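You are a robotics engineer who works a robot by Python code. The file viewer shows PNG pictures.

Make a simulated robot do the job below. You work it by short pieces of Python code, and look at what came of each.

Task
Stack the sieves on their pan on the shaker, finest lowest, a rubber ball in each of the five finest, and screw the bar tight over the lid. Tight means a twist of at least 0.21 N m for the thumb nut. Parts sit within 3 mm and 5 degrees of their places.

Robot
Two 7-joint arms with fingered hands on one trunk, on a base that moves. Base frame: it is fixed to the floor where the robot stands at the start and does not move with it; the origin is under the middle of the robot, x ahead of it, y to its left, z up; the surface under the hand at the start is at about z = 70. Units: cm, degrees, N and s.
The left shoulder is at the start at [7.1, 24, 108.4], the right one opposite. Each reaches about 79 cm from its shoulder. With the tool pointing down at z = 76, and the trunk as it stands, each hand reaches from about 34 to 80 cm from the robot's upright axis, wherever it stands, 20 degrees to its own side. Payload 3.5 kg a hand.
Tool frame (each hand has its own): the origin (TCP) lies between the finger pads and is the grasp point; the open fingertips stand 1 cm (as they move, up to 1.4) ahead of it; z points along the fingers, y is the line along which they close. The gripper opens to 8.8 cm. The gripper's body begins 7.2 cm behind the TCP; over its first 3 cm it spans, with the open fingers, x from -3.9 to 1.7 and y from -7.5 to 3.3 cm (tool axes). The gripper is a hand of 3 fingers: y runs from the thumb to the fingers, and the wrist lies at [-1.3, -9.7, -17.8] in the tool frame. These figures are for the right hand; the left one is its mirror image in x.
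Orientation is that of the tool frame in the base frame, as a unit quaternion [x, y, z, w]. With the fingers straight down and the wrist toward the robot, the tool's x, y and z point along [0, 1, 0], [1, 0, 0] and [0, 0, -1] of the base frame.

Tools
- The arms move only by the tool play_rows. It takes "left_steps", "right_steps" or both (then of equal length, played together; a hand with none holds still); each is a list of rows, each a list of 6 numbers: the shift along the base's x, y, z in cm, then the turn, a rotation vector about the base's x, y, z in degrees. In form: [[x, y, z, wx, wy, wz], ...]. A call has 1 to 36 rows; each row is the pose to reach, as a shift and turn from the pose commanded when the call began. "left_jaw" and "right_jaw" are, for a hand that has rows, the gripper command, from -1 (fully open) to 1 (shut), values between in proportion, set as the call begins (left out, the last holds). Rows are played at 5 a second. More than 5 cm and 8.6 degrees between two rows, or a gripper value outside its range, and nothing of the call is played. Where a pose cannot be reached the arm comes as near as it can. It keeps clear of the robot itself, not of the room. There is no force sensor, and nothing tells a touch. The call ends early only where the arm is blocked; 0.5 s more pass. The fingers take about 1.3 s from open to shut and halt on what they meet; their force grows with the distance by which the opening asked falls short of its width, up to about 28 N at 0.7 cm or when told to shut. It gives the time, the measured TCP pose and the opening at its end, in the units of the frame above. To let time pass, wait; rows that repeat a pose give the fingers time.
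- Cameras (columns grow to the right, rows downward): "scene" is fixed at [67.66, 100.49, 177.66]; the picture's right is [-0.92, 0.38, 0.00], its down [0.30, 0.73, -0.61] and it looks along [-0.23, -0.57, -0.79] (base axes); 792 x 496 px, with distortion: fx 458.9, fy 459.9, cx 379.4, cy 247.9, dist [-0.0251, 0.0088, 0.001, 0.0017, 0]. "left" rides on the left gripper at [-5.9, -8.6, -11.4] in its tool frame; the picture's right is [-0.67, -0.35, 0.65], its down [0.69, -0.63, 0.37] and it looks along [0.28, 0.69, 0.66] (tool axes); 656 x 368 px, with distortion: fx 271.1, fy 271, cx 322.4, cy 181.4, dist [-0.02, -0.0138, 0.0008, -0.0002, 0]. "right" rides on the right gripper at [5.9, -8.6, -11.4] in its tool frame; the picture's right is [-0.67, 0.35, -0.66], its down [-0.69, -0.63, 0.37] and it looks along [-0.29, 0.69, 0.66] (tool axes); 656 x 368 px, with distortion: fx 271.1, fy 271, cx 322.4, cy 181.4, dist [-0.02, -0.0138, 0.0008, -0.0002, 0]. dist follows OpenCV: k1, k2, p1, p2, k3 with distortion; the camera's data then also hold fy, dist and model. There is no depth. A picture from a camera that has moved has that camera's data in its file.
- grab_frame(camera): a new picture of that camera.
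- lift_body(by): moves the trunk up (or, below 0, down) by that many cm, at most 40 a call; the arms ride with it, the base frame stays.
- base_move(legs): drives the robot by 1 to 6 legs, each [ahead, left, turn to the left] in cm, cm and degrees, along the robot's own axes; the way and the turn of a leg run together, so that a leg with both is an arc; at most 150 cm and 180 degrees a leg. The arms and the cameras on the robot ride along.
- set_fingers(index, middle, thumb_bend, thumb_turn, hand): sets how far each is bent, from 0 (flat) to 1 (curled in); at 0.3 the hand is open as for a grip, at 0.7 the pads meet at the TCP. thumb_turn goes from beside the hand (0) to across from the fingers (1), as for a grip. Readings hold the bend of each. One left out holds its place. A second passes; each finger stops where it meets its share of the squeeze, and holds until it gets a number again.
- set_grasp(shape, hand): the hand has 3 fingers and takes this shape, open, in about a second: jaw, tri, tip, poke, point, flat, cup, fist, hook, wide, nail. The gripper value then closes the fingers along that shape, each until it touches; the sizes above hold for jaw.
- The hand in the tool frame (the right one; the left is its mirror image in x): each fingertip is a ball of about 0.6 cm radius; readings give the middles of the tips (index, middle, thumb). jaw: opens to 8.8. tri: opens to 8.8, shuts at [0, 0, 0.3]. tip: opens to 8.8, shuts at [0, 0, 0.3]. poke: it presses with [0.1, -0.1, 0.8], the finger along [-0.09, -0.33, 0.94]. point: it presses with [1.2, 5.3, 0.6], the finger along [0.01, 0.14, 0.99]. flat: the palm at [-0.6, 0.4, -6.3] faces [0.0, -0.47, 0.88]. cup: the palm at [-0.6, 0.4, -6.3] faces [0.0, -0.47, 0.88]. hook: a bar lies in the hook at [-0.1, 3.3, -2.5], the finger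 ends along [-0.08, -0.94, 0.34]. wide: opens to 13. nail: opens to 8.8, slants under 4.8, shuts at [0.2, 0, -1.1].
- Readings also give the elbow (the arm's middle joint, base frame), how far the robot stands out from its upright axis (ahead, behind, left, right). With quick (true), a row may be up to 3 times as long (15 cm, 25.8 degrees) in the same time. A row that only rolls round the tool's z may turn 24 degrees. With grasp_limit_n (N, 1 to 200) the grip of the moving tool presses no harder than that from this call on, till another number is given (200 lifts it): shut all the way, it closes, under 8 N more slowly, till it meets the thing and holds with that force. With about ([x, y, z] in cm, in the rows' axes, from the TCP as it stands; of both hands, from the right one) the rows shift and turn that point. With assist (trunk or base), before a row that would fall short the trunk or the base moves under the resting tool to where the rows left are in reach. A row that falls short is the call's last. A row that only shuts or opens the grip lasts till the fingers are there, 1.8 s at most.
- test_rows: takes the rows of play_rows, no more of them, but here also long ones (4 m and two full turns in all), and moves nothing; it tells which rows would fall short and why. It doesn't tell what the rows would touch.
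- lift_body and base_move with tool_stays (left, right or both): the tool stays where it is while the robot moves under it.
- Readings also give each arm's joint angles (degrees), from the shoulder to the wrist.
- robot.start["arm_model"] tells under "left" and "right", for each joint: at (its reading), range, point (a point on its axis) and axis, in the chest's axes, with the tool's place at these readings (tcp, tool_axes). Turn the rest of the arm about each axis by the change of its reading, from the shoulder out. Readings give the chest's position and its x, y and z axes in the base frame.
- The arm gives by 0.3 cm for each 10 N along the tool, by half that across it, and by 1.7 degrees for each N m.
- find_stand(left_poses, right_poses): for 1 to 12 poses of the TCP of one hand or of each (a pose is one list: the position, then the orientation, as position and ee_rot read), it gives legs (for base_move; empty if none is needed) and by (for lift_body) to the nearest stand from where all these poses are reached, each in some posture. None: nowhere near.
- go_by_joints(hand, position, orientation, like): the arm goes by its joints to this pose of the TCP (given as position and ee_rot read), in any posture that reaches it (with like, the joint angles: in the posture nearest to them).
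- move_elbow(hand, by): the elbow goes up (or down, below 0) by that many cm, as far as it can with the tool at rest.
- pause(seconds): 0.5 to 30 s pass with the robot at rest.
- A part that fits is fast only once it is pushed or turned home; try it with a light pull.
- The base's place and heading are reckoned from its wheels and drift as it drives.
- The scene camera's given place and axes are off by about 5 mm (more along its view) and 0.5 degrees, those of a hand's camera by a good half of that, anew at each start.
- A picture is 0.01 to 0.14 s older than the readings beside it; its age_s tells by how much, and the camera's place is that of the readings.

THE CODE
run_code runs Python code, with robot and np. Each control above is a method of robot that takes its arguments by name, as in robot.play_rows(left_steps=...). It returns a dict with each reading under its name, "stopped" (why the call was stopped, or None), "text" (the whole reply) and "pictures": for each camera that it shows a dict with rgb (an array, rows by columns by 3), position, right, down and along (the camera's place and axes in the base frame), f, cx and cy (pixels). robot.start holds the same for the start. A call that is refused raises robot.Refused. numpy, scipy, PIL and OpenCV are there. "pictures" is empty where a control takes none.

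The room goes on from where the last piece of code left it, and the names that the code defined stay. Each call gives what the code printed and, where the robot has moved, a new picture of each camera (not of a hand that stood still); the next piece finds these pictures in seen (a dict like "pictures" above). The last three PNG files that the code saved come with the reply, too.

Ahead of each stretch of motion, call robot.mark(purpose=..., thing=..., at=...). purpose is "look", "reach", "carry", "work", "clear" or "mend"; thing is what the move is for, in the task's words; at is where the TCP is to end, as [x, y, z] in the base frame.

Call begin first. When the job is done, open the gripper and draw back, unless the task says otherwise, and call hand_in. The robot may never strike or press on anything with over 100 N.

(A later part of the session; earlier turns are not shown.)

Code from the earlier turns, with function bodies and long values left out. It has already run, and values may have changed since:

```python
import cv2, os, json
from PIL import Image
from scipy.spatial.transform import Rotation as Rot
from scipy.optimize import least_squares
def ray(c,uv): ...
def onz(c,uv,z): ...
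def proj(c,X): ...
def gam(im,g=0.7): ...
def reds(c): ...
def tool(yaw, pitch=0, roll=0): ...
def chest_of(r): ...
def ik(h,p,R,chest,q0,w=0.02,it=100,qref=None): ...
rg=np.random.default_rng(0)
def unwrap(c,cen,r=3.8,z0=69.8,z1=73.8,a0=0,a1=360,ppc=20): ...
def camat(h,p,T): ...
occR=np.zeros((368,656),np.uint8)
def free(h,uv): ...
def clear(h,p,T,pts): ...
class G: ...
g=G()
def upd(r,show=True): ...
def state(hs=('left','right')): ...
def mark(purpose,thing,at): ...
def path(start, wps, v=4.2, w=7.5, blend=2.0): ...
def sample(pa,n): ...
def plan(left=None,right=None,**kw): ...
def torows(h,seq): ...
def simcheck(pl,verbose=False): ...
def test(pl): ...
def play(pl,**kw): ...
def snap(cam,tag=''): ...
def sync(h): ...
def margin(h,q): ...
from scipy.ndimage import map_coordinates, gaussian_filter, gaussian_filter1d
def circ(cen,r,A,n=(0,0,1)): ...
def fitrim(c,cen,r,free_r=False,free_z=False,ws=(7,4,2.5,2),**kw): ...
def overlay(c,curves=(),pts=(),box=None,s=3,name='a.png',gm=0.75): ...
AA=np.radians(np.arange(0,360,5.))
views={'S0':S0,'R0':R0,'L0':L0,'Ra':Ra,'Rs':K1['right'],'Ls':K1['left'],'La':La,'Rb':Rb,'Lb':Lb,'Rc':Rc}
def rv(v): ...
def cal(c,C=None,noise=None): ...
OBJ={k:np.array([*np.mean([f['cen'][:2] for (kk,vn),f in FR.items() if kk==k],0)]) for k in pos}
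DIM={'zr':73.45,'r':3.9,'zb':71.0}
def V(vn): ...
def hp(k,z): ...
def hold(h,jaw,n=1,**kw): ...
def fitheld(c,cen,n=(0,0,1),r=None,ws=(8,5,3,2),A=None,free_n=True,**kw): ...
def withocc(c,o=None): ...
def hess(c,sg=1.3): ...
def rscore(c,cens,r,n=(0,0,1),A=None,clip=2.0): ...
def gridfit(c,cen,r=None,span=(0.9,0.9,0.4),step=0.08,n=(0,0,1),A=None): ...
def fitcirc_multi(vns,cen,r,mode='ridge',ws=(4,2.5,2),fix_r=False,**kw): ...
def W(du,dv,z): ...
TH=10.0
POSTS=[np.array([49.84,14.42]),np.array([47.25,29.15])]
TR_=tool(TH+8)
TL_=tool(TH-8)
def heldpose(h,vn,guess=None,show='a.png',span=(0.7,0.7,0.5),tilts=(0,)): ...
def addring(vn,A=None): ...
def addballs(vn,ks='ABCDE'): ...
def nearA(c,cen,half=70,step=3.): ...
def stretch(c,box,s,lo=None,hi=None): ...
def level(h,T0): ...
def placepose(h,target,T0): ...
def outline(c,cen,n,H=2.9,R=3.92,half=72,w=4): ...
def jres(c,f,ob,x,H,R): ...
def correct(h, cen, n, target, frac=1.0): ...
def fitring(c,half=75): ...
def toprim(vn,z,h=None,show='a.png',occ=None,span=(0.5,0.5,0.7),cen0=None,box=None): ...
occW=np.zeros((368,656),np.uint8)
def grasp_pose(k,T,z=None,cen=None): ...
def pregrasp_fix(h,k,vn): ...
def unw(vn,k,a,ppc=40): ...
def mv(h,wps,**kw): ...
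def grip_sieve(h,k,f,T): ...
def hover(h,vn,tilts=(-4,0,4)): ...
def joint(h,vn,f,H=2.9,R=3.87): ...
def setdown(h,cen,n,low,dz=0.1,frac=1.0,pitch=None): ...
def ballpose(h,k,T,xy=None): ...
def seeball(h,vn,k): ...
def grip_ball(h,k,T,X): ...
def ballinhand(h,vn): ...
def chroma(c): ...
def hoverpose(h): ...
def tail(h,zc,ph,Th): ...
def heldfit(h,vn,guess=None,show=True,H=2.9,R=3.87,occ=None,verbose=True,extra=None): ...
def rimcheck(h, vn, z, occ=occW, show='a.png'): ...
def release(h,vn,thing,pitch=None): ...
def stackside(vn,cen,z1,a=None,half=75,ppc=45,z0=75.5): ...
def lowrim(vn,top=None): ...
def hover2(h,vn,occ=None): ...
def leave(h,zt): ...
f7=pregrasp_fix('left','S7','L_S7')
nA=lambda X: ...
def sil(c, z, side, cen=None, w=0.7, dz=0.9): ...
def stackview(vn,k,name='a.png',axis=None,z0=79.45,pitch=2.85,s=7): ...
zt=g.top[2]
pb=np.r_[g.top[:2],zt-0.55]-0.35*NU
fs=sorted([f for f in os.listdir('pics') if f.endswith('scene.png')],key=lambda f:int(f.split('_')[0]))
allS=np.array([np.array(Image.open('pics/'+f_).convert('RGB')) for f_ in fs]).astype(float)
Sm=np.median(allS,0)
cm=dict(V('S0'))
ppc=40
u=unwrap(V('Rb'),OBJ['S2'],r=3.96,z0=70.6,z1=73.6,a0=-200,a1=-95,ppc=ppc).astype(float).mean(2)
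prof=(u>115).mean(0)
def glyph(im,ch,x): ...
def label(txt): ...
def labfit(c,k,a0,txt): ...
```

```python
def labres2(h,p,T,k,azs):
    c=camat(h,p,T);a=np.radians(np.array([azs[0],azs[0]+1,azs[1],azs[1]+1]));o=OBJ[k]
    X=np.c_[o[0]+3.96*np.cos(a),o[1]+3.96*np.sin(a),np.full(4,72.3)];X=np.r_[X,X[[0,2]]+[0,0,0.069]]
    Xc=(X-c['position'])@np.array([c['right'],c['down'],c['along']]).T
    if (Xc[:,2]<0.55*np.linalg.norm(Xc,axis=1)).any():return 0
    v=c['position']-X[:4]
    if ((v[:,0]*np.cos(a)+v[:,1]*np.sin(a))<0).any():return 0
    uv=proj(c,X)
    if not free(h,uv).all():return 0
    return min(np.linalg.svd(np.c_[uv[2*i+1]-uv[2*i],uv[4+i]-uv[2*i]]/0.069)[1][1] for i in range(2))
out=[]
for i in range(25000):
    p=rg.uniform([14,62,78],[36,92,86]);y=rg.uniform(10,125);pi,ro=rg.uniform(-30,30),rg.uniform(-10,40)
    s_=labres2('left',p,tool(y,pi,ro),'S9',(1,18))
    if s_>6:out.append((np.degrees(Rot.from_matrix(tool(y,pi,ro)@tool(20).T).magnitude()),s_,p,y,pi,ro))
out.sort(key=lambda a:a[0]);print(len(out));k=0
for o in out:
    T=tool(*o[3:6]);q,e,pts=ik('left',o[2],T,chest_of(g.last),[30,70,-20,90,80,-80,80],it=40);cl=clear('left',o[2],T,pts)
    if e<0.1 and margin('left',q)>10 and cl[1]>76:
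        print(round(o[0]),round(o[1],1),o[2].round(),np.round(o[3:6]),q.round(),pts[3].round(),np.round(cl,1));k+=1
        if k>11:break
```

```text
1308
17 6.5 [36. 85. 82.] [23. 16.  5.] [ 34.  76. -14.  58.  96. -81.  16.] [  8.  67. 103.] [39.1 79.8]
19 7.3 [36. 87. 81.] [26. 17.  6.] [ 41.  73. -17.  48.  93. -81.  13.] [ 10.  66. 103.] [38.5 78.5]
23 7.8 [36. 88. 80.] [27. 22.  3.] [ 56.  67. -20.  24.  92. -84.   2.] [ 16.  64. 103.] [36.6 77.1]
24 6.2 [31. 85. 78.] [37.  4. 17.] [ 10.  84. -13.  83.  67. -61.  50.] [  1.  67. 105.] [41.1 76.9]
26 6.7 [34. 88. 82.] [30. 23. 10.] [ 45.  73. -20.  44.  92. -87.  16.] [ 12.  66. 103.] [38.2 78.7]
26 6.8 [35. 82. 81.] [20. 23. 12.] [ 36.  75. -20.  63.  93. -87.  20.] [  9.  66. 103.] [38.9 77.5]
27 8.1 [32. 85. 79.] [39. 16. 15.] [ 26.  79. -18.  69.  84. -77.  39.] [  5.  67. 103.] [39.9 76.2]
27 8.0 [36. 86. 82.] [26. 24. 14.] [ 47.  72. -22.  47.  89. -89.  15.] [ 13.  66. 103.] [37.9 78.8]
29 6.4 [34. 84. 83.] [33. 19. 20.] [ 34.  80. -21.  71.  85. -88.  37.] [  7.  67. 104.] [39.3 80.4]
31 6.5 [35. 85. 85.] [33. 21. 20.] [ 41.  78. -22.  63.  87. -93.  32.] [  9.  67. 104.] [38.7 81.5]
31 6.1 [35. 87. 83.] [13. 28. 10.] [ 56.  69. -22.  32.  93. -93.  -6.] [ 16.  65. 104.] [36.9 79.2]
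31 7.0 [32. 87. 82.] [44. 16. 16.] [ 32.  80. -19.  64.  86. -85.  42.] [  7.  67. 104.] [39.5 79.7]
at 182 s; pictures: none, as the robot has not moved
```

```python
c=V('L_E');overlay(c,[circ(hp('S9',73.6),3.96,AA)],s=2,name='a.png')
best=[]
for i in range(8000):
    p=rg.uniform([31,78,79],[38,88,84]);y=rg.uniform(15,45);pi,ro=rg.uniform(10,30),rg.uniform(0,20)
    s_=min(labres2('left',p,tool(y,pi,ro),'S9',(-2,12)),labres2('left',p,tool(y,pi,ro),'S9',(12,26)))
    if s_>6:best.append((s_,p,y,pi,ro))
best.sort(key=lambda a:-a[0]);k=0
for o in best:
    T=tool(*o[2:5]);q,e,pts=ik('left',o[1],T,chest_of(g.last),[30,70,-20,90,80,-80,80],it=40);cl=clear('left',o[1],T,pts)
    if e<0.1 and q[3]>45 and cl[1]>76:
        print(round(o[0],1),o[1].round(1),np.round(o[2:5]),q.round(),np.round(cl,1),proj(camat('left',o[1],T),hp('S9',72)+[3.9,0.7,0]));k+=1
        if k>7:break
```

```text
10.3 [34.1 86.2 79.2] [38. 21. 19.] [ 40.  73. -24.  55.  82. -86.  31.] [38.5 76. ] [608.54 340.3 ]
9.9 [34.3 86.7 79.7] [37. 21. 18.] [ 41.  73. -23.  54.  83. -85.  28.] [38.4 76.6] [620.16 337.39]
9.7 [33.6 87.2 80.3] [43. 18. 20.] [ 39.  75. -23.  57.  80. -85.  37.] [38.7 77.5] [622.53 351.45]
9.7 [36.  86.1 80.9] [37. 23. 18.] [ 47.  70. -25.  49.  83. -89.  28.] [37.8 77.6] [603.37 347.45]
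9.6 [34.2 86.7 80.5] [41. 21. 20.] [ 42.  73. -24.  55.  82. -88.  35.] [38.4 77.5] [610.66 341.59]
9.6 [34.8 85.9 80.2] [39. 25. 19.] [ 47.  71. -26.  49.  84. -92.  31.] [37.8 76.8] [585.24 331.05]
9.6 [34.5 86.4 79.2] [32. 21. 15.] [ 40.  72. -22.  52.  86. -83.  22.] [38.4 76. ] [618.55 335.85]
9.4 [34.1 87.2 79. ] [35. 20. 14.] [ 40.  72. -21.  50.  85. -82.  24.] [38.5 76. ] [623.14 349.43]
at 182 s; pictures: a.png
```

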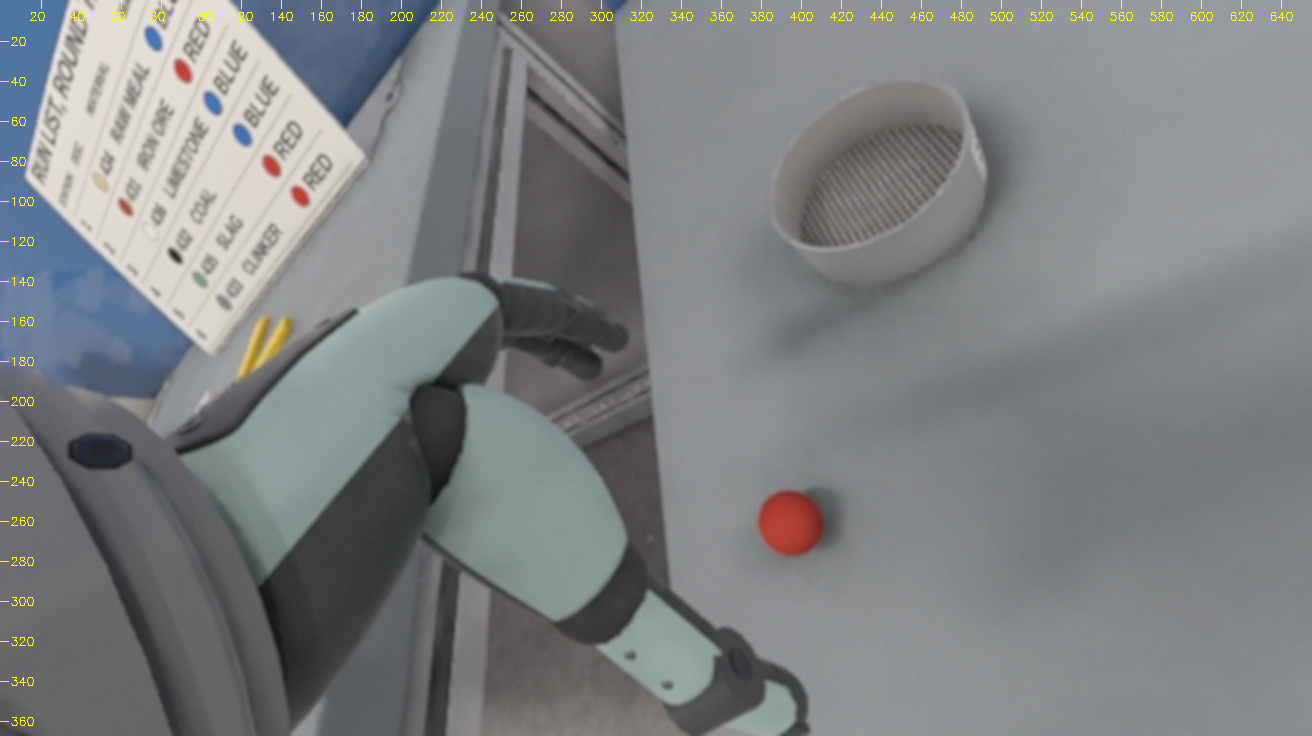

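```python
pLk=np.array([34.5,86,80.6]);TLk=tool(38,24,19)
mark('look','label of the near left sieve',pLk)
mv('left',[(W(-9.4,12.5,89.5),tool(TH-16)),(W(-3,24,86),TL_),(W(-3,45,83),tool(TH+10,10,8)),(pLk,TLk)],v=4.4,jaw=-0.62)
views['L9']=snap('left','S9 label');c=V('L9')
Image.fromarray(gam(unwrap(c,OBJ['S9'],r=3.96,z0=70,z1=74.2,a0=-30,a1=80,ppc=90),0.7)).save('a.png')
```

```text
left rows 17 post clr 2.3@1 zmin 77.3 err 0.0 margin 2 q [ 42.  67. -12.  51.  77. -96.  29.] elb [ 12.  65. 101.]
at 186 s; pictures: scene, left, a.png
```

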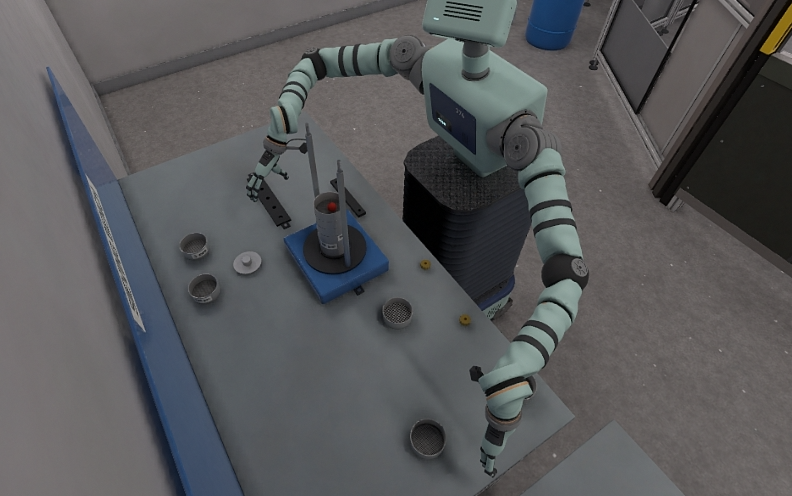

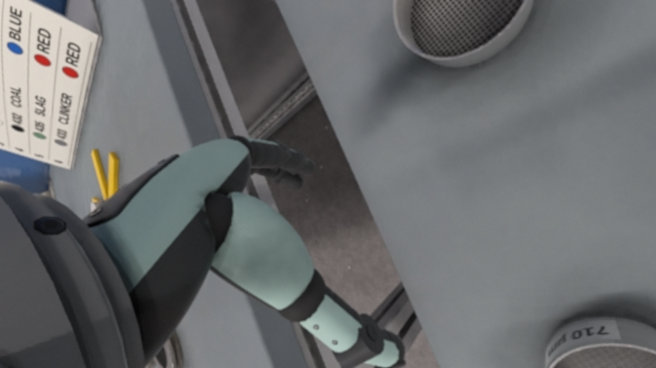

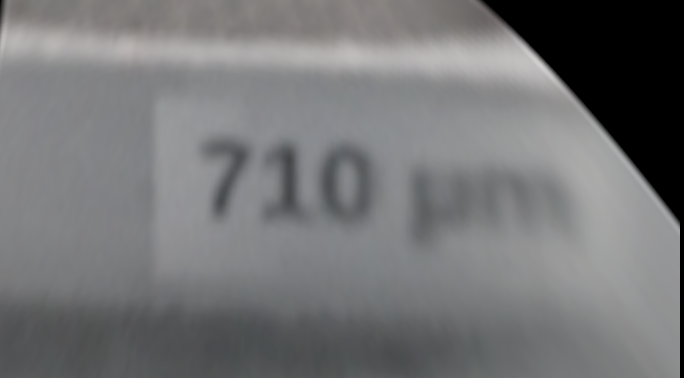

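```python
c=cal(snap('scene'));cp_,cR_=chest_of(g.last)
cur=[cp_+np.array([[0,0,z] for z in np.arange(0,41,5)])@cR_.T,cp_+np.array([[x,y,20] for x in (0,10) for y in (-10,-5,0,5,10)])@cR_.T]
overlay(c,cur,[],(400,0,560,180),7,'a.png',gm=0.7)
def sym(uvR,uvL):
    s=least_squares(lambda x:np.r_[proj(c,cp_+cR_@[x[0],-x[1],x[2]])-uvR,proj(c,cp_+cR_@[x[0],x[1],x[2]])-uvL],[10,8,22]);return s.x,s.fun
p4=grasp_pose('S4',tool(20));p0,T0_=g.cmd['right']
print(robot.test_rows(right_steps=torows('right',[(p4,tool(20))]))['text'])
print(robot.test_rows(right_steps=torows('right',[(grasp_pose('S3',tool(10)),tool(10))]))['text'])
```

```text
right hand would fall short: row 1 (row 1: the arm is stretched; short by 13.0 cm and 1.0 degrees; no clear posture reaches the last pose from here; it does with the base 10.0 cm ahead and 0.0 to the left and the trunk moved by -15.0; with assist the robot looks for a place from which the rows are in reach)
right fingertips at the last pose, as now bent (base frame): [[91.4, 21.5, 72.9], [91.9, 20.2, 72.7], [80.5, 17.0, 72.9]]
right hand would fall short: row 1 (row 1: the arm is stretched; short by 9.2 cm and 4.0 degrees; the last pose is in reach with the trunk moved by -15.0 cm; with assist the robot looks for a place from which the rows are in reach)
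right fingertips at the last pose, as now bent (base frame): [[92.0, 4.3, 72.9], [92.4, 2.9, 72.7], [80.6, 1.7, 72.9]]
at 186 s; pictures: scene, a.png
```

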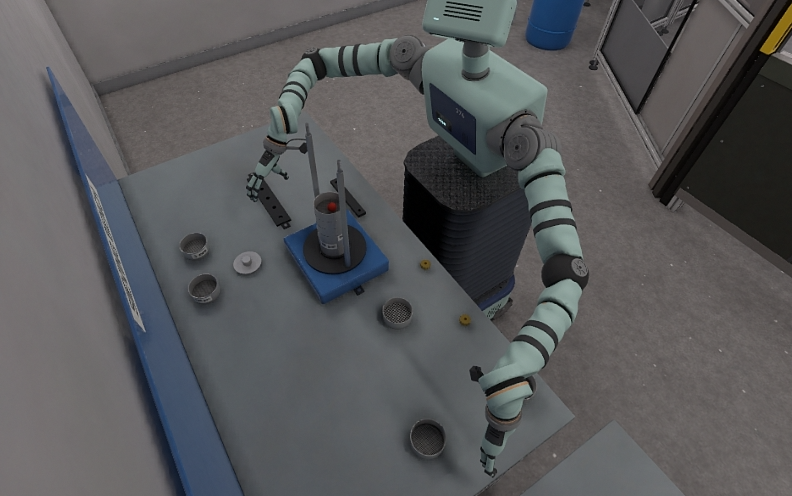

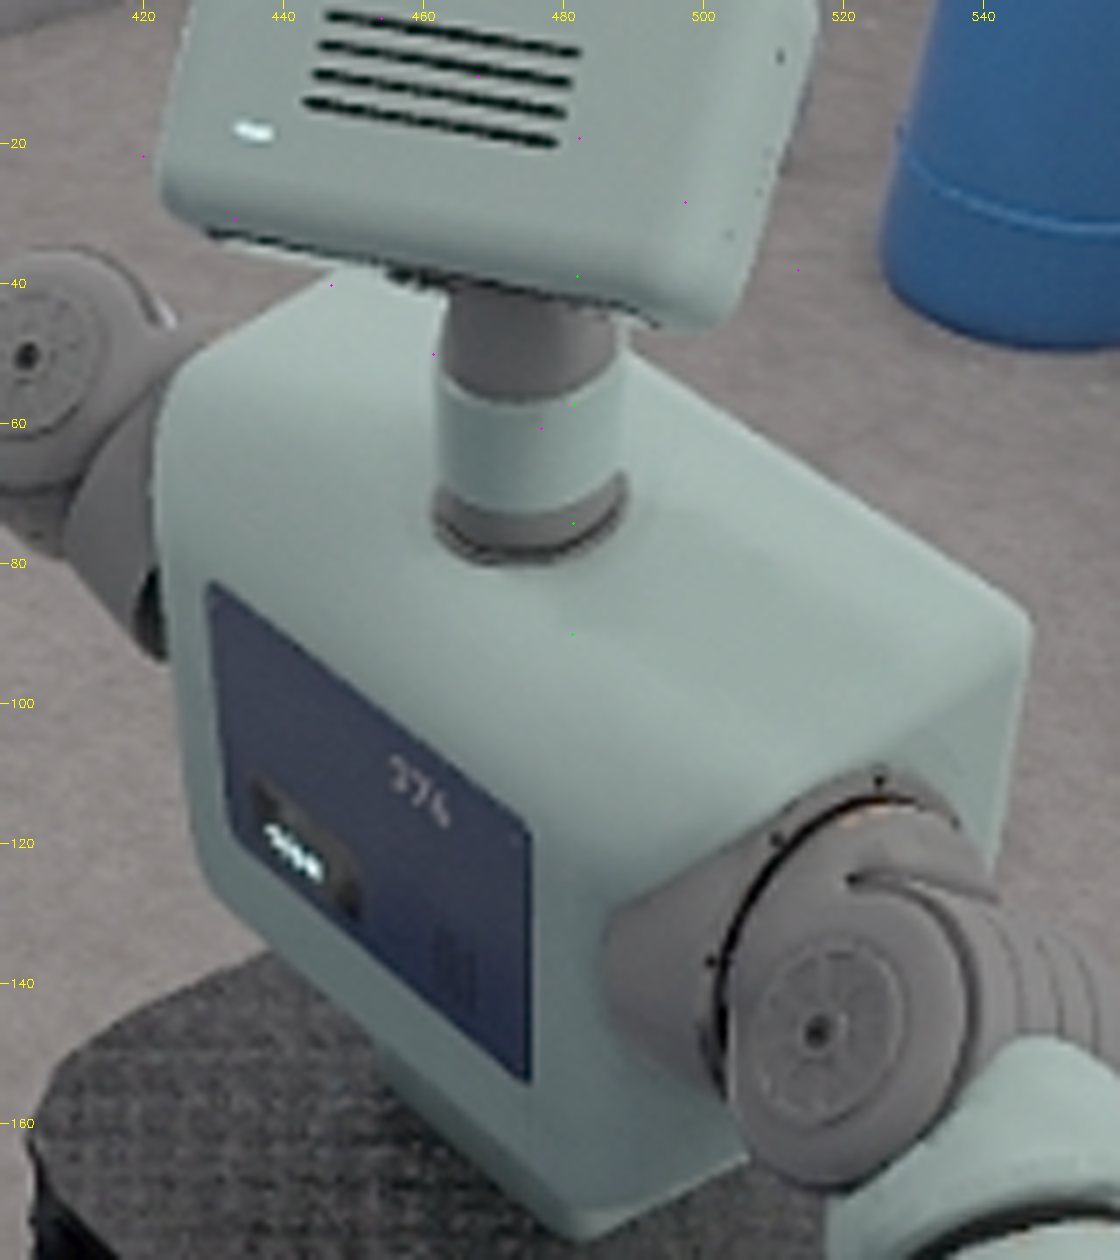

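```python
T9=tool(28);p9=grasp_pose('S9',T9);pw=W(18,-18,83.5)
mark('reach','500 µm sieve',grasp_pose('S4',tool(22)))
pl=plan(left=[(p9+[4,3.5,7.5],tool(31,7,6)),(p9+[0,0,4.5],T9,2.5)],right=[(pw,tool(TH+12))]);simcheck(pl)
if test(pl):
    play(pl);f9=pregrasp_fix('left','S9','L_S9');views['Rw2']=snap('right','before base');state()
    r=upd(robot.base_move(legs=[[2.8,-3.2,10]],tool_stays='both'));state()
```

```text
left rows 8 post clr 38.5@0 zmin 75.9 err 0.0 margin 36 q [-29.  61.  29. 108.  74. -56.  31.] elb [-14.  61.  99.]
right rows 8 post clr 5.8@3 zmin 82.2 err 0.0 margin 39 q [ 72.  46. -52.  75.  72. -71.  52.] elb [ 40. -18. 101.]
S9 seen [21.37 75.27 73.54] 65 0.26 expected [21.3  75.19 73.6 ]
left [21.59 75.15 77.2 ] w 10.44 q [-28.  59.  31. 109.  74. -60.  31.] elb [-14.  61.  98.]  err [ 0.03 -0.19  0.05] [-0.14  0.22 -0.1 ]
right [69.39  7.18 83.43] w 10.48 q [ 72.  46. -52.  75.  73. -71.  52.] elb [ 40. -18. 101.]  err [-0.06  0.15 -0.07] [0.19 0.28 0.17]
t 189.2 chest [2.64, 13.39, 109.22] base [-0.84, 12.51, 10.9]
left [21.36 75.22 77.06] w 10.44 q [-14.  64.  20. 104.  77. -60.  26.] elb [-14.  59.  97.]  err [-0.2  -0.12 -0.09] [-0.16 -0.04  0.09]
right [69.29  7.3  83.49] w 10.48 q [ 61.  63. -49.  97.  71. -75.  69.] elb [ 45. -22. 102.]  err [-0.16  0.27 -0.01] [-0.09  0.06  0.33]
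t 191.8 chest [5.8, 11.65, 109.3] base [2.42, 9.93, 20.6]
at 192 s; pictures: scene, right, left
```

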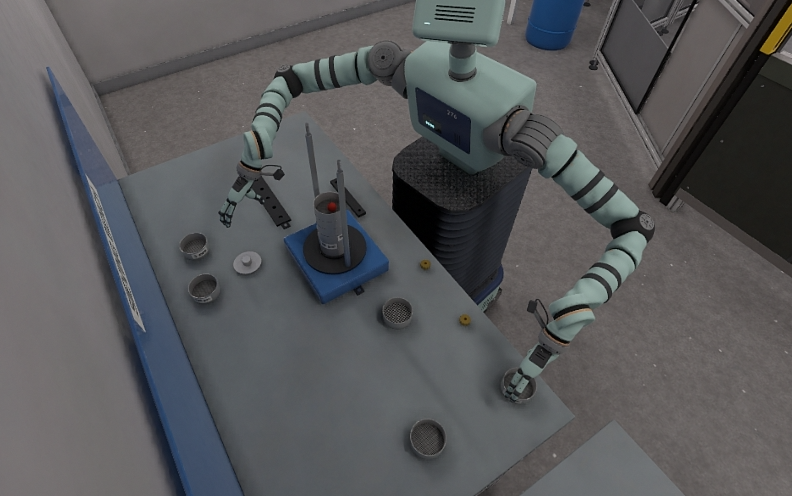

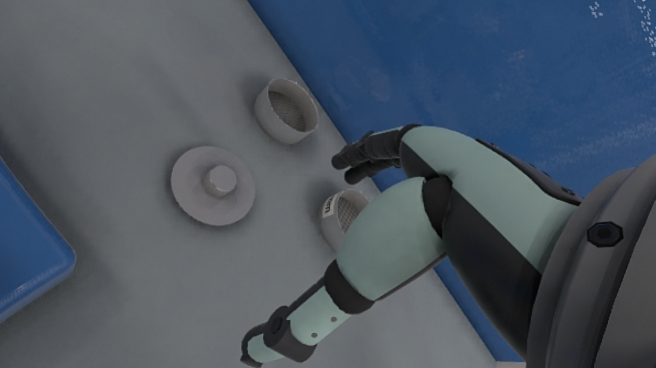

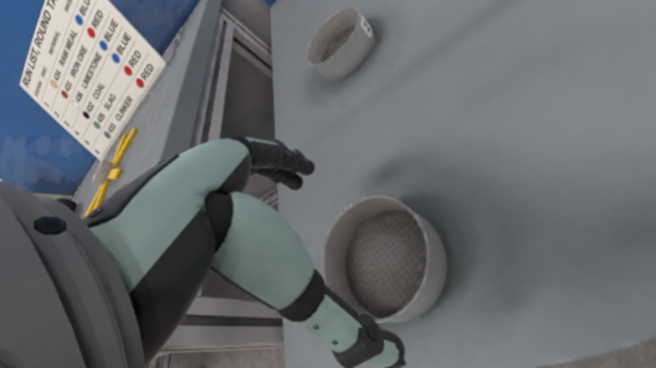

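```python
r=upd(robot.lift_body(by=-10,tool_stays='both'));state();print(r['chest axes'],r['trunk travel left (down, up)'],r['stands out'])
def bowinfo():
    cp_,cR_=chest_of(g.last);hd=cp_+cR_@[3,0,27]
    print('bow %.1f'%np.degrees(np.arcsin(-cR_[2,0])),'head',hd,'clr',[round(float(np.linalg.norm(np.r_[hd[:2]-P_,max(hd[2]-113,0)])-12.9),1) for P_ in POSTS],'R shoulder',cp_+cR_@[3.7,-24,0.1])
bowinfo()
T4=tool(22);p4=grasp_pose('S4',T4)
pl=plan(right=[(p4+[-3,-2,7],T4),(p4+[0,0,4.5],T4,2.5),(p4,T4)]);simcheck(pl);print(test(pl))
```

```text
left [21.21 75.12 77.11] w 10.44 q [-28.  68.  52. 117.  95. -71.  31.] elb [-14.  60.  92.]  err [-0.35 -0.22 -0.04] [0.   0.   0.09]
right [69.34  7.24 83.58] w 10.48 q [ 76.  78. -40. 112.  90. -91.  78.] elb [ 49. -23.  96.]  err [-0.11  0.21  0.08] [-0.09  0.06  0.33]
t 194.0 chest [10.47, 13.35, 97.83] base [2.42, 9.93, 20.6]
[[0.8679, 0.3291, -0.372], [-0.3547, 0.935, -0.0006], [0.3477, 0.1325, 0.9282]] [-7.3, 38.1] [68.5, 25.6, 60.1, 55.3]
bow 21.8 head [ 22.46  17.91 121.78] clr [16.1, 15.7] R shoulder [22.23 -7.86 96.56]
right rows 9 post clr 7.5@0 zmin 71.4 err 0.0 margin 35 q [ 92.  35. -47.  38.  71. -65.  38.] elb [54. -2. 91.]
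True
at 194 s; pictures: scene
```

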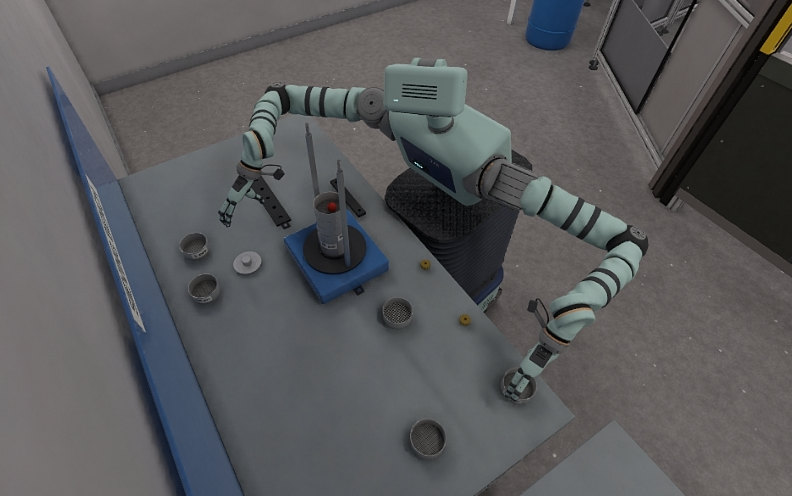

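```python
def overtop(h,zt):
    s=-1 if h=='right' else 1;T=TR_ if h=='right' else TL_
    return [(W(2,s*15,116),T),(W(0,s*9,118.3),T),(W(0,s*2,118.3),T),(W(0,0,115.5),T)]
ph=W(0.3,0,98)
pl=plan(right=[(p4+[-3,-2,7],T4),(p4,T4),(p4+[0,0,5],T4),(W(27,-14,86),T4),(W(12,-19,102),TR_)]+overtop('right',94)+[(ph,TR_)]);simcheck({'right':pl['right']},True);print(test(pl))
pl=plan(left=[(p9,T9),(p9+[0,0,5],T9),(W(-8,47,88),tool(15)),(W(2,25,104),TL_)]+overtop('left',94)+[(ph+[0,0,3],TL_)]);simcheck(pl,True);print(test(pl))
```

```text
[70.2  7.6 83.3] [ 76.  75. -41. 109.  89. -91.  77.] [ 50. -23.  96.] [ 7.5 82. ] 0.0
[72.5  9.3 82.6] [ 79.  70. -42. 102.  87. -91.  74.] [ 51. -21.  95.] [ 9.1 81.3] 0.0
[75.8 11.7 81.7] [ 82.  63. -43.  92.  83. -90.  69.] [ 53. -17.  93.] [12.  80.4] 0.0
[79.  14.  80.8] [ 85.  56. -44.  80.  80. -87.  63.] [ 54. -13.  93.] [12.8 79.5] 0.0
[82.  16.2 79.5] [ 88.  49. -45.  67.  77. -82.  56.] [54. -9. 92.] [12.5 78.2] 0.0
[84.2 17.7 77. ] [ 90.  43. -46.  54.  73. -76.  49.] [54. -6. 92.] [11.3 75.7] 0.0
[85.5 18.6 74.7] [ 91.  38. -47.  44.  72. -70.  42.] [54. -3. 92.] [10.  73.4] 0.0
[85.8 18.8 75.9] [ 93.  37. -46.  42.  72. -71.  42.] [54. -3. 92.] [ 9.6 74.6] 0.0
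[84.4 17.7 79.1] [ 92.  43. -45.  54.  75. -78.  48.] [54. -6. 93.] [11.3 77.8] 0.0
[82.  15.9 81.6] [ 90.  49. -44.  67.  79. -86.  56.] [54. -9. 93.] [12.6 80.3] 0.0
[79.4 13.9 84.2] [ 88.  56. -42.  78.  83. -92.  62.] [ 54. -13.  94.] [13.  82.9] 0.0
[76.8 12.2 87. ] [ 88.  61. -41.  87.  89. -97.  68.] [ 53. -15.  95.] [12.4 85.7] 0.0
[74.3 10.7 89.8] [  89.   66.  -40.   94.   94. -102.   74.] [ 53. -17.  97.] [10.7 88.5] 0.0
[71.7  9.3 92.8] [  91.   71.  -39.  100.  101. -107.   80.] [ 52. -19.  99.] [ 8.3 91.5] 0.0
[69.3  8.  95.6] [  94.   75.  -39.  104.  108. -111.   85.] [ 51. -21. 101.] [ 6.4 92.8] 0.0
[66.7  6.6 98.6] [  98.   80.  -39.  108.  115. -116.   89.] [ 50. -22. 103.] [ 4.7 93.3] 0.0
[ 64.2   5.6 101.5] [ 103.   83.  -40.  110.  122. -120.   94.] [ 49. -23. 105.] [ 3.7 93.8] 0.0
[ 61.7   5.4 104.7] [ 110.   84.  -42.  111.  131. -126.  100.] [ 48. -23. 107.] [ 3.5 94.5] 0.0
[ 59.3   5.9 107.9] [ 119.   83.  -46.  110.  138. -132.  106.] [ 48. -22. 109.] [ 5.  95.2] 0.0
[ 56.8   6.4 111.2] [ 129.   82.  -50.  108.  147. -139.  112.] [ 47. -21. 112.] [ 7.5 95.9] 0.0
[ 54.3   7.2 114.4] [ 139.   79.  -56.  105.  155. -144.  118.] [ 47. -20. 114.] [ 7.  96.7] 0.0
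[ 52.3   9.1 116.6] [ 147.   75.  -60.  102.  159. -147.  123.] [ 46. -18. 117.] [ 6.1 97.3] 0.0
[ 50.6  12.6 117.9] [ 151.   69.  -63.   98.  160. -147.  126.] [ 46. -15. 119.] [ 5.  97.8] 0.0
[ 49.5  16.3 118.3] [ 153.   62.  -65.   94.  159. -146.  129.] [ 46. -11. 120.] [ 5.3 98.1] 0.0
[ 48.9  19.7 117.1] [ 152.   57.  -64.   93.  155. -144.  131.] [ 46.  -8. 120.] [ 5.9 98.1] 0.0
[ 48.7  21.4 114.1] [ 148.   55.  -63.   98.  151. -141.  133.] [ 47.  -8. 119.] [ 6.2 97.8] 0.0
[ 48.7  21.6 110. ] [ 143.   56.  -62.  105.  146. -138.  135.] [ 49.  -8. 117.] [ 4.6 97.3] 0.0
[ 48.8  21.7 106. ] [ 137.   57.  -61.  112.  142. -134.  138.] [ 50.  -8. 115.] [ 2.9 96.8] 0.0
[ 48.8  21.7 101.8] [ 132.   57.  -61.  118.  136. -132.  140.] [ 51.  -8. 113.] [ 1.9 96.2] 0.0
[48.9 21.7 98.9] [ 128.   56.  -62.  122.  132. -130.  142.] [ 52.  -8. 111.] [ 1.3 95.8] 0.0
[48.9 21.7 98. ] [ 127.   56.  -62.  123.  131. -130.  142.] [ 52.  -8. 111.] [ 1.1 95.6] 0.0
right rows 31 post clr 1.1@30 zmin 73.4 err 0.0 margin 4 q [ 127.   56.  -62.  123.  131. -130.  142.] elb [ 52.  -8. 111.]
True
[21.6 75.3 76.2] [-27.  68.  49. 115.  94. -69.  30.] [-14.  60.  92.] [41.5 74.9] 0.0
[21.6 75.3 74.8] [-26.  67.  46. 115.  91. -68.  29.] [-14.  60.  91.] [41.5 73.5] 0.0
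[21.9 75.1 76.1] [-27.  68.  49. 116.  93. -69.  30.] [-14.  60.  92.] [41.5 74.8] 0.0
[23.4 73.9 79.3] [-28.  72.  53. 117.  98. -72.  33.] [-13.  61.  94.] [41.4 78. ] 0.0
[26.  71.8 81.8] [-27.  77.  55. 119. 101. -74.  37.] [-11.  62.  95.] [39.6 80.5] 0.0
[28.5 69.8 84.1] [-26.  83.  56. 119. 104. -75.  40.] [-9. 64. 97.] [37.  82.8] 0.0
[31.1 67.6 86.6] [-25.  89.  58. 119. 108. -76.  43.] [-7. 65. 99.] [34.2 85.3] 0.0
[33.4 65.2 89. ] [-23.  95.  59. 119. 111. -77.  46.] [ -5.  65. 102.] [31.3 87.7] 0.0
[35.4 62.3 91.4] [-22. 101.  61. 119. 114. -78.  50.] [ -2.  65. 104.] [28.2 90.1] 0.0
[37.3 59.6 93.6] [-21. 106.  63. 118. 117. -78.  53.] [  0.  65. 106.] [25.2 92.3] 0.0
[39.3 56.7 95.9] [-20. 113.  64. 116. 120. -79.  55.] [  2.  65. 108.] [22.  93.7] 0.0
[41.3 53.8 98.2] [-18. 120.  66. 113. 124. -79.  57.] [  5.  64. 111.] [18.8 94.1] 0.0
[ 43.3  50.9 100.5] [-17. 126.  67. 109. 127. -78.  57.] [  7.  62. 113.] [15.7 94.6] 0.0
[ 45.1  48.2 102.8] [-17. 133.  69. 104. 131. -79.  57.] [ 10.  61. 115.] [12.8 94.9] 0.0
[ 46.3  45.4 105.5] [-15. 139.  70.  99. 135. -81.  58.] [ 12.  59. 117.] [10.7 95.3] 0.0
[ 46.9  42.8 108.7] [-13. 144.  71.  94. 140. -85.  60.] [ 13.  56. 118.] [10.  95.6] 0.0
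[ 47.4  40.1 111.9] [-18. 146.  84.  87. 141. -95.  66.] [ 14.  56. 118.] [ 9.6 95.6] 2.6
[ 47.7  37.4 114.8] [ -19.  146.   90.   81.  143. -102.   70.] [ 14.  56. 118.] [ 7.5 95.6] 7.9
[ 47.5  34.1 116.9] [ -16.  146.   90.   78.  146. -105.   73.] [ 14.  56. 119.] [ 5.7 95.7] 12.8
[ 47.4  30.1 118. ] [ -14.  146.   90.   77.  148. -105.   78.] [ 13.  55. 119.] [ 4.9 95.7] 17.1
[ 47.8  26.1 118.2] [ -12.  146.   90.   77.  148. -104.   81.] [ 13.  55. 119.] [ 5.5 95.8] 21.6
[ 48.3  23.1 116.7] [ -13.  146.   90.   80.  146. -101.   85.] [ 13.  55. 119.] [ 6.2 95.8] 24.2
[ 48.6  21.8 113.2] [-15. 146.  90.  86. 141. -96.  88.] [ 13.  56. 119.] [ 6.2 95.7] 24.0
[ 48.7  21.6 109. ] [-18. 146.  90.  93. 136. -91.  91.] [ 14.  56. 118.] [ 4.3 95.6] 22.6
[ 48.8  21.7 104.8] [-22. 146.  90. 100. 129. -88.  95.] [ 15.  56. 117.] [ 2.7 95.5] 21.6
[ 48.9  21.7 102. ] [-24. 146.  90. 104. 125. -85.  98.] [ 15.  57. 117.] [ 2.2 95.5] 21.3
[ 48.9  21.7 101. ] [-25. 146.  90. 105. 123. -85.  99.] [ 16.  57. 117.] [ 2.2 95.4] 21.3
left rows 27 post clr 2.2@26 zmin 73.5 err 24.2 margin 1 q [-25. 146.  90. 105. 123. -85.  99.] elb [ 16.  57. 117.]
True
at 194 s; pictures: scene
```

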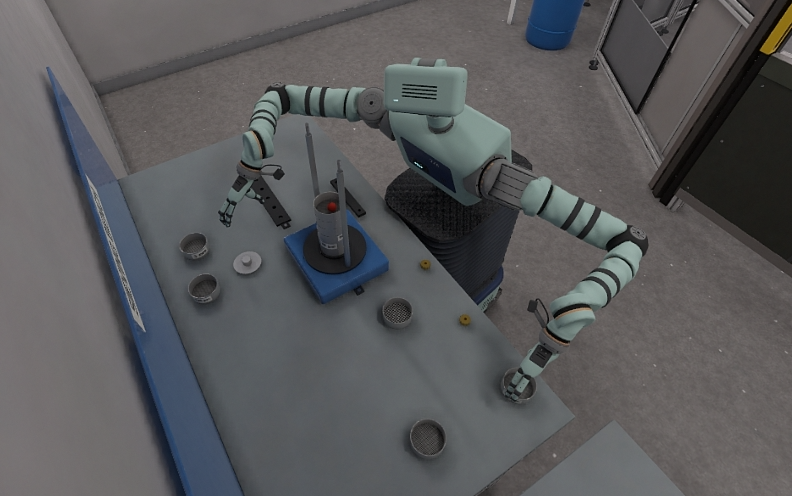

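```python
chUp=chest_of([l for l in g.log if l.get('clock')==191.8][0])
def sim(h,start,q,wps,ch,verbose=True,every=2):
    pa=path(start,wps);seq=sample(pa,int(np.ceil(pa[2])));q=np.array(q,float);q,e,pts=ik(h,*start,ch,q);w=[]
    for i,(p,R) in enumerate(seq):
        q,e,pts=ik(h,p,R,ch,q);c=clear(h,p,R,pts);w.append((c[0],e,margin(h,q)))
        if verbose and (i%every==0 or i==len(seq)-1):print(p.round(1),q.round(),pts[3].round(),np.round(c,1),round(e,1))
    w=np.array(w);print('rows',len(seq),'clr %.1f err %.1f margin %.0f'%(w[:,0].min(),w[:,1].max(),w[:,2].min()));return q
q0=[70,60,-48,90,80,-80,65]
sim('right',(W(20,-18,94),tool(TH+12)),q0,[(W(8,-18,106),TR_)]+overtop('right',94)+[(W(0.3,0,98),TR_)],chUp)
sim('right',(W(20,-18,94),tool(TH+12)),q0,[(W(2,-19,102),TR_),(W(-8.5,-13,106),TR_),(W(-10,-5,105),TR_),(W(-6,0,102),TR_),(W(0.3,0,98),TR_)],chUp)
mark('reach','500 µm sieve',p4)
for h in ['left','right']:
    s_=sync(h);print(h,s_[0]-g.cmd[h][0])
mv('right',[(p4+[-3,-2,7],T4),(p4+[0,0,4.5],T4,2.5)]);state(['right'])
f4=pregrasp_fix('right','S4','R_S4')
```

```text
[70.8  7.3 94.6] [ 73.  66. -47.  94.  86. -87.  68.] [ 47. -21. 107.] [ 8.1 93.3] 0.0
[65.9  6.4 99.6] [ 77.  73. -46. 107.  95. -95.  80.] [ 46. -24. 111.] [ 4.4 98.3] 0.0
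[ 60.5   5.6 105.3] [  85.   80.  -45.  116.  107. -105.   92.] [ 44. -25. 115.] [  3.5 104. ] 0.0
[ 55.9   6.4 111.7] [  98.   81.  -47.  119.  122. -116.  102.] [ 44. -24. 119.] [  7.5 106.5] 0.0
[ 51.9   9.6 116.9] [ 114.   75.  -53.  116.  134. -126.  114.] [ 44. -21. 123.] [  5.9 107.7] 0.0
[ 49.4  16.9 118.2] [ 122.   62.  -59.  109.  135. -129.  123.] [ 46. -14. 126.] [  5.4 108.5] 0.0
[ 48.7  21.4 113.6] [ 119.   54.  -62.  110.  127. -126.  128.] [ 47. -10. 124.] [  6.2 108.1] 0.0
[ 48.8  21.7 105.5] [ 109.   52.  -64.  119.  115. -122.  132.] [ 49. -10. 119.] [  2.7 104.2] 0.0
[48.9 21.7 98.8] [ 101.   50.  -67.  123.  104. -119.  135.] [ 50. -10. 115.] [ 1.9 97.5] 0.0
[48.9 21.7 98. ] [  99.   50.  -67.  123.  103. -119.  135.] [ 50. -10. 114.] [ 1.7 96.7] 0.0
rows 18 clr 1.7 err 0.0 margin 21
[70.6  7.2 94.4] [ 73.  66. -47.  95.  86. -86.  68.] [ 47. -21. 107.] [ 8.  93.1] 0.0
[64.6  5.8 97.1] [ 73.  75. -46. 111.  91. -92.  81.] [ 45. -25. 110.] [ 4.  95.8] 0.0
[ 57.5   4.1 100.3] [ 75.  85. -44. 127. 100. -98.  94.] [ 43. -28. 113.] [ 4.2 99. ] 0.0
[ 50.4   4.5 103.2] [  85.   88.  -45.  139.  113. -107.  110.] [ 42. -28. 116.] [  6.7 101.9] 0.0
[ 43.6   7.5 105.4] [  99.   79.  -47.  143.  129. -123.  135.] [ 45. -23. 119.] [  2.9 104.1] 2.1
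[ 40.4  13.9 105. ] [ 110.   61.  -58.  142.  132. -130.  153.] [ 48. -14. 121.] [  2.  103.7] 0.0
[ 43.   19.8 102. ] [ 105.   50.  -62.  132.  121. -132.  152.] [ 49.  -9. 117.] [  3.9 100.7] 0.0
[48.2 21.5 98.5] [  93.   46.  -58.  124.  107. -132.  140.] [ 50.  -9. 111.] [ 2.2 97.2] 0.0
[48.9 21.7 98. ] [  91.   46.  -57.  123.  106. -131.  138.] [ 50.  -9. 110.] [ 1.5 96.7] 0.0
rows 16 clr 1.5 err 2.1 margin 1
left [-0.27 -0.06 -0.06]
right [-0.13  0.08  0.06]
right rows 8 post clr 7.5@0 zmin 75.9 err 0.0 margin 35 q [ 95.  37. -46.  41.  73. -72.  41.] elb [54. -2. 93.]
right [86.06 18.96 77.14] w 10.48 q [ 94.  38. -46.  44.  74. -73.  42.] elb [54. -3. 93.]  err [-0.02 -0.01 -0.01] [-0.25  0.03  0.33]
t 196.5 chest [10.43, 13.48, 97.81] base [2.42, 9.93, 20.6]
S4 seen [86.   19.18 73.49] 71 0.28 expected [85.8  18.86 73.6 ]
at 197 s; pictures: scene, right
```

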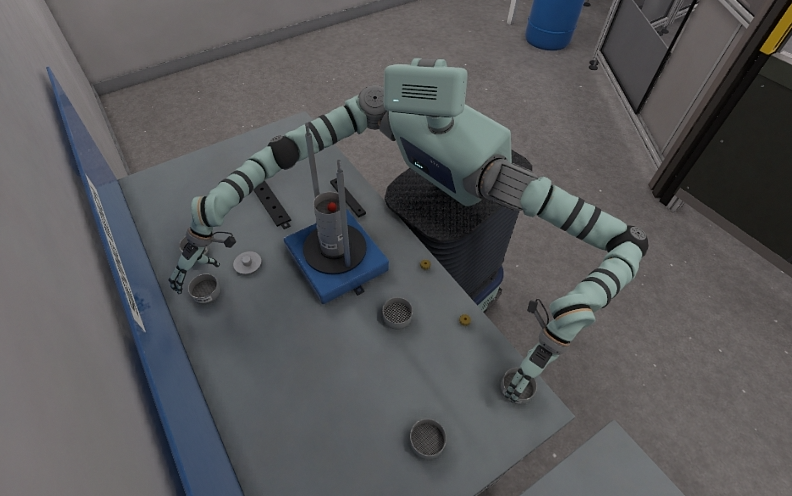

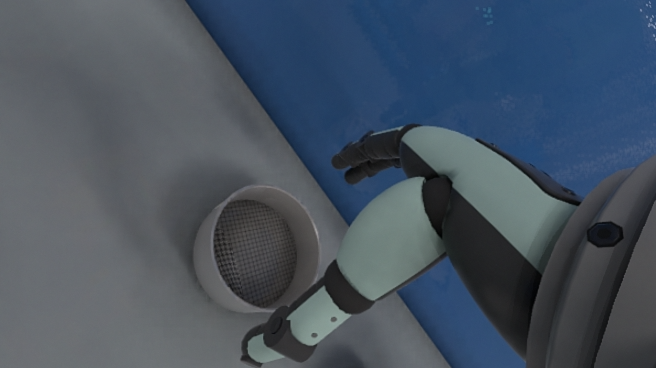

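```python
def weave(vn,cen,rad=2.2):
    c=V(vn);z=cen[2]-2.75;uv=proj(c,circ([*cen[:2],z],rad,AA));m=np.zeros(c['rgb'].shape[:2],np.uint8);cv2.fillPoly(m,[np.round(uv).astype(np.int32)],1)
    m2=np.zeros_like(m);cv2.fillPoly(m2,[np.round(proj(c,circ(cen,3.6,AA))).astype(np.int32)],1);ys,xs=np.where(m&m2)
    im=c['rgb'].astype(float).mean(2);I=(im/gaussian_filter(im,3)-1)[ys,xs];X=onz(c,np.c_[xs,ys],z)[:,:2]-cen[:2]
    out=[]
    for p_ in np.exp(np.linspace(np.log(0.045),np.log(0.36),330)):
        a=np.radians(np.arange(0,180,0.5));F=np.abs(np.exp(-2j*np.pi*(np.c_[np.cos(a),np.sin(a)]@X.T)/p_)@I)/len(I)
        S=np.sqrt(F[:180]*F[180:]);out.append((S.max(),p_,S.argmax()*0.5))
    out.sort(reverse=True);res=[]
    for o in out:
        if all(abs(np.log(o[1]/r[1]))>0.06 for r in res):res.append(o)
        if len(res)==4:break
    print(vn,len(I),[(round(o[0]*100,2),round(o[1]*10,2),o[2]) for o in res])
weave('R_S4',f4['cen']);weave('L_S9',f9['cen']);weave('L_S7',f7['cen'])
views['L_S9b']=snap('left','S9 after base');c=withocc(V('L_S9b'),occW)
f9b=fitrim(c,gridfit(c,f9['cen'],span=(.7,.7,.3))[0],DIM['r'],free_z=True,ws=(3,2));print('S9',f9['cen'],f9b['cen'])
for vn in ['L_S9','L_S9b']:
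    c=V(vn);f_=fitrim(c,gridfit(c,hp('S10',73.6),span=(.7,.7,0))[0],DIM['r'],ws=(3,2));print(vn,'S10',f_['cen'])
c=V('Rw2');print('S4 before',fitrim(c,hp('S4',73.6),DIM['r'],ws=(3,2))['cen'],'after',fitrim(withocc(V('R_S4'),occW),np.r_[f4['cen'][:2],73.6],DIM['r'],ws=(3,2))['cen'])
```

```text
R_S4 2952 [(np.float64(3.78), np.float64(3.15), np.float64(73.0)), (np.float64(1.56), np.float64(3.36), np.float64(73.0)), (np.float64(1.44), np.float64(2.96), np.float64(73.0)), (np.float64(1.41), np.float64(0.67), np.float64(71.5))]
L_S9 2898 [(np.float64(0.35), np.float64(0.87), np.float64(76.0)), (np.float64(0.25), np.float64(0.64), np.float64(74.5)), (np.float64(0.24), np.float64(0.71), np.float64(89.0)), (np.float64(0.24), np.float64(0.77), np.float64(88.5))]
L_S7 2918 [(np.float64(0.37), np.float64(0.73), np.float64(72.0)), (np.float64(0.35), np.float64(0.61), np.float64(65.0)), (np.float64(0.35), np.float64(0.87), np.float64(60.0)), (np.float64(0.34), np.float64(0.82), np.float64(59.5))]
S9 [21.37 75.27 73.54] [21.15 75.43 73.48]
L_S9 S10 [46.64 77.84 73.6 ]
L_S9b S10 [46.25 78.08 73.6 ]
S4 before [85.88 18.96 73.6 ] after [85.95 19.18 73.6 ]
at 197 s; pictures: none, as the robot has not moved
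```

```python
import inspect
cs=snap('scene');Image.fromarray(cv2.resize(cs['rgb'],None,fx=1.6,fy=1.6,interpolation=cv2.INTER_CUBIC)).save('a.png')
cr=snap('right');Image.fromarray(cv2.resize(gam(cr['rgb']),None,fx=2,fy=2,interpolation=cv2.INTER_CUBIC)).save('b.png')
cl_=snap('left');Image.fromarray(cv2.resize(gam(cl_['rgb']),None,fx=2,fy=2,interpolation=cv2.INTER_CUBIC)).save('c.png')
state();print(f4['cen'],f9b['cen'])
print(sync('right')[0]-g.cmd['right'][0], sync('left')[0]-g.cmd['left'][0])
```

```text
left [21.21 75.25 77.01] w 10.44 q [-28.  68.  52. 117.  95. -71.  31.] elb [-14.  60.  92.]  err [-0.35 -0.09 -0.14] [-0.2   0.12  0.09]
right [86.06 18.96 77.14] w 10.48 q [ 94.  38. -46.  44.  74. -73.  42.] elb [54. -3. 93.]  err [-0.02 -0.01 -0.01] [-0.25  0.03  0.33]
t 196.5 chest [10.43, 13.48, 97.81] base [2.42, 9.93, 20.6]
[86.   19.18 73.49] [21.15 75.43 73.48]
[-0.14  0.06  0.01] [-0.27 -0.06 -0.06]
at 197 s; pictures: scene, a.png, b.png, c.png
```

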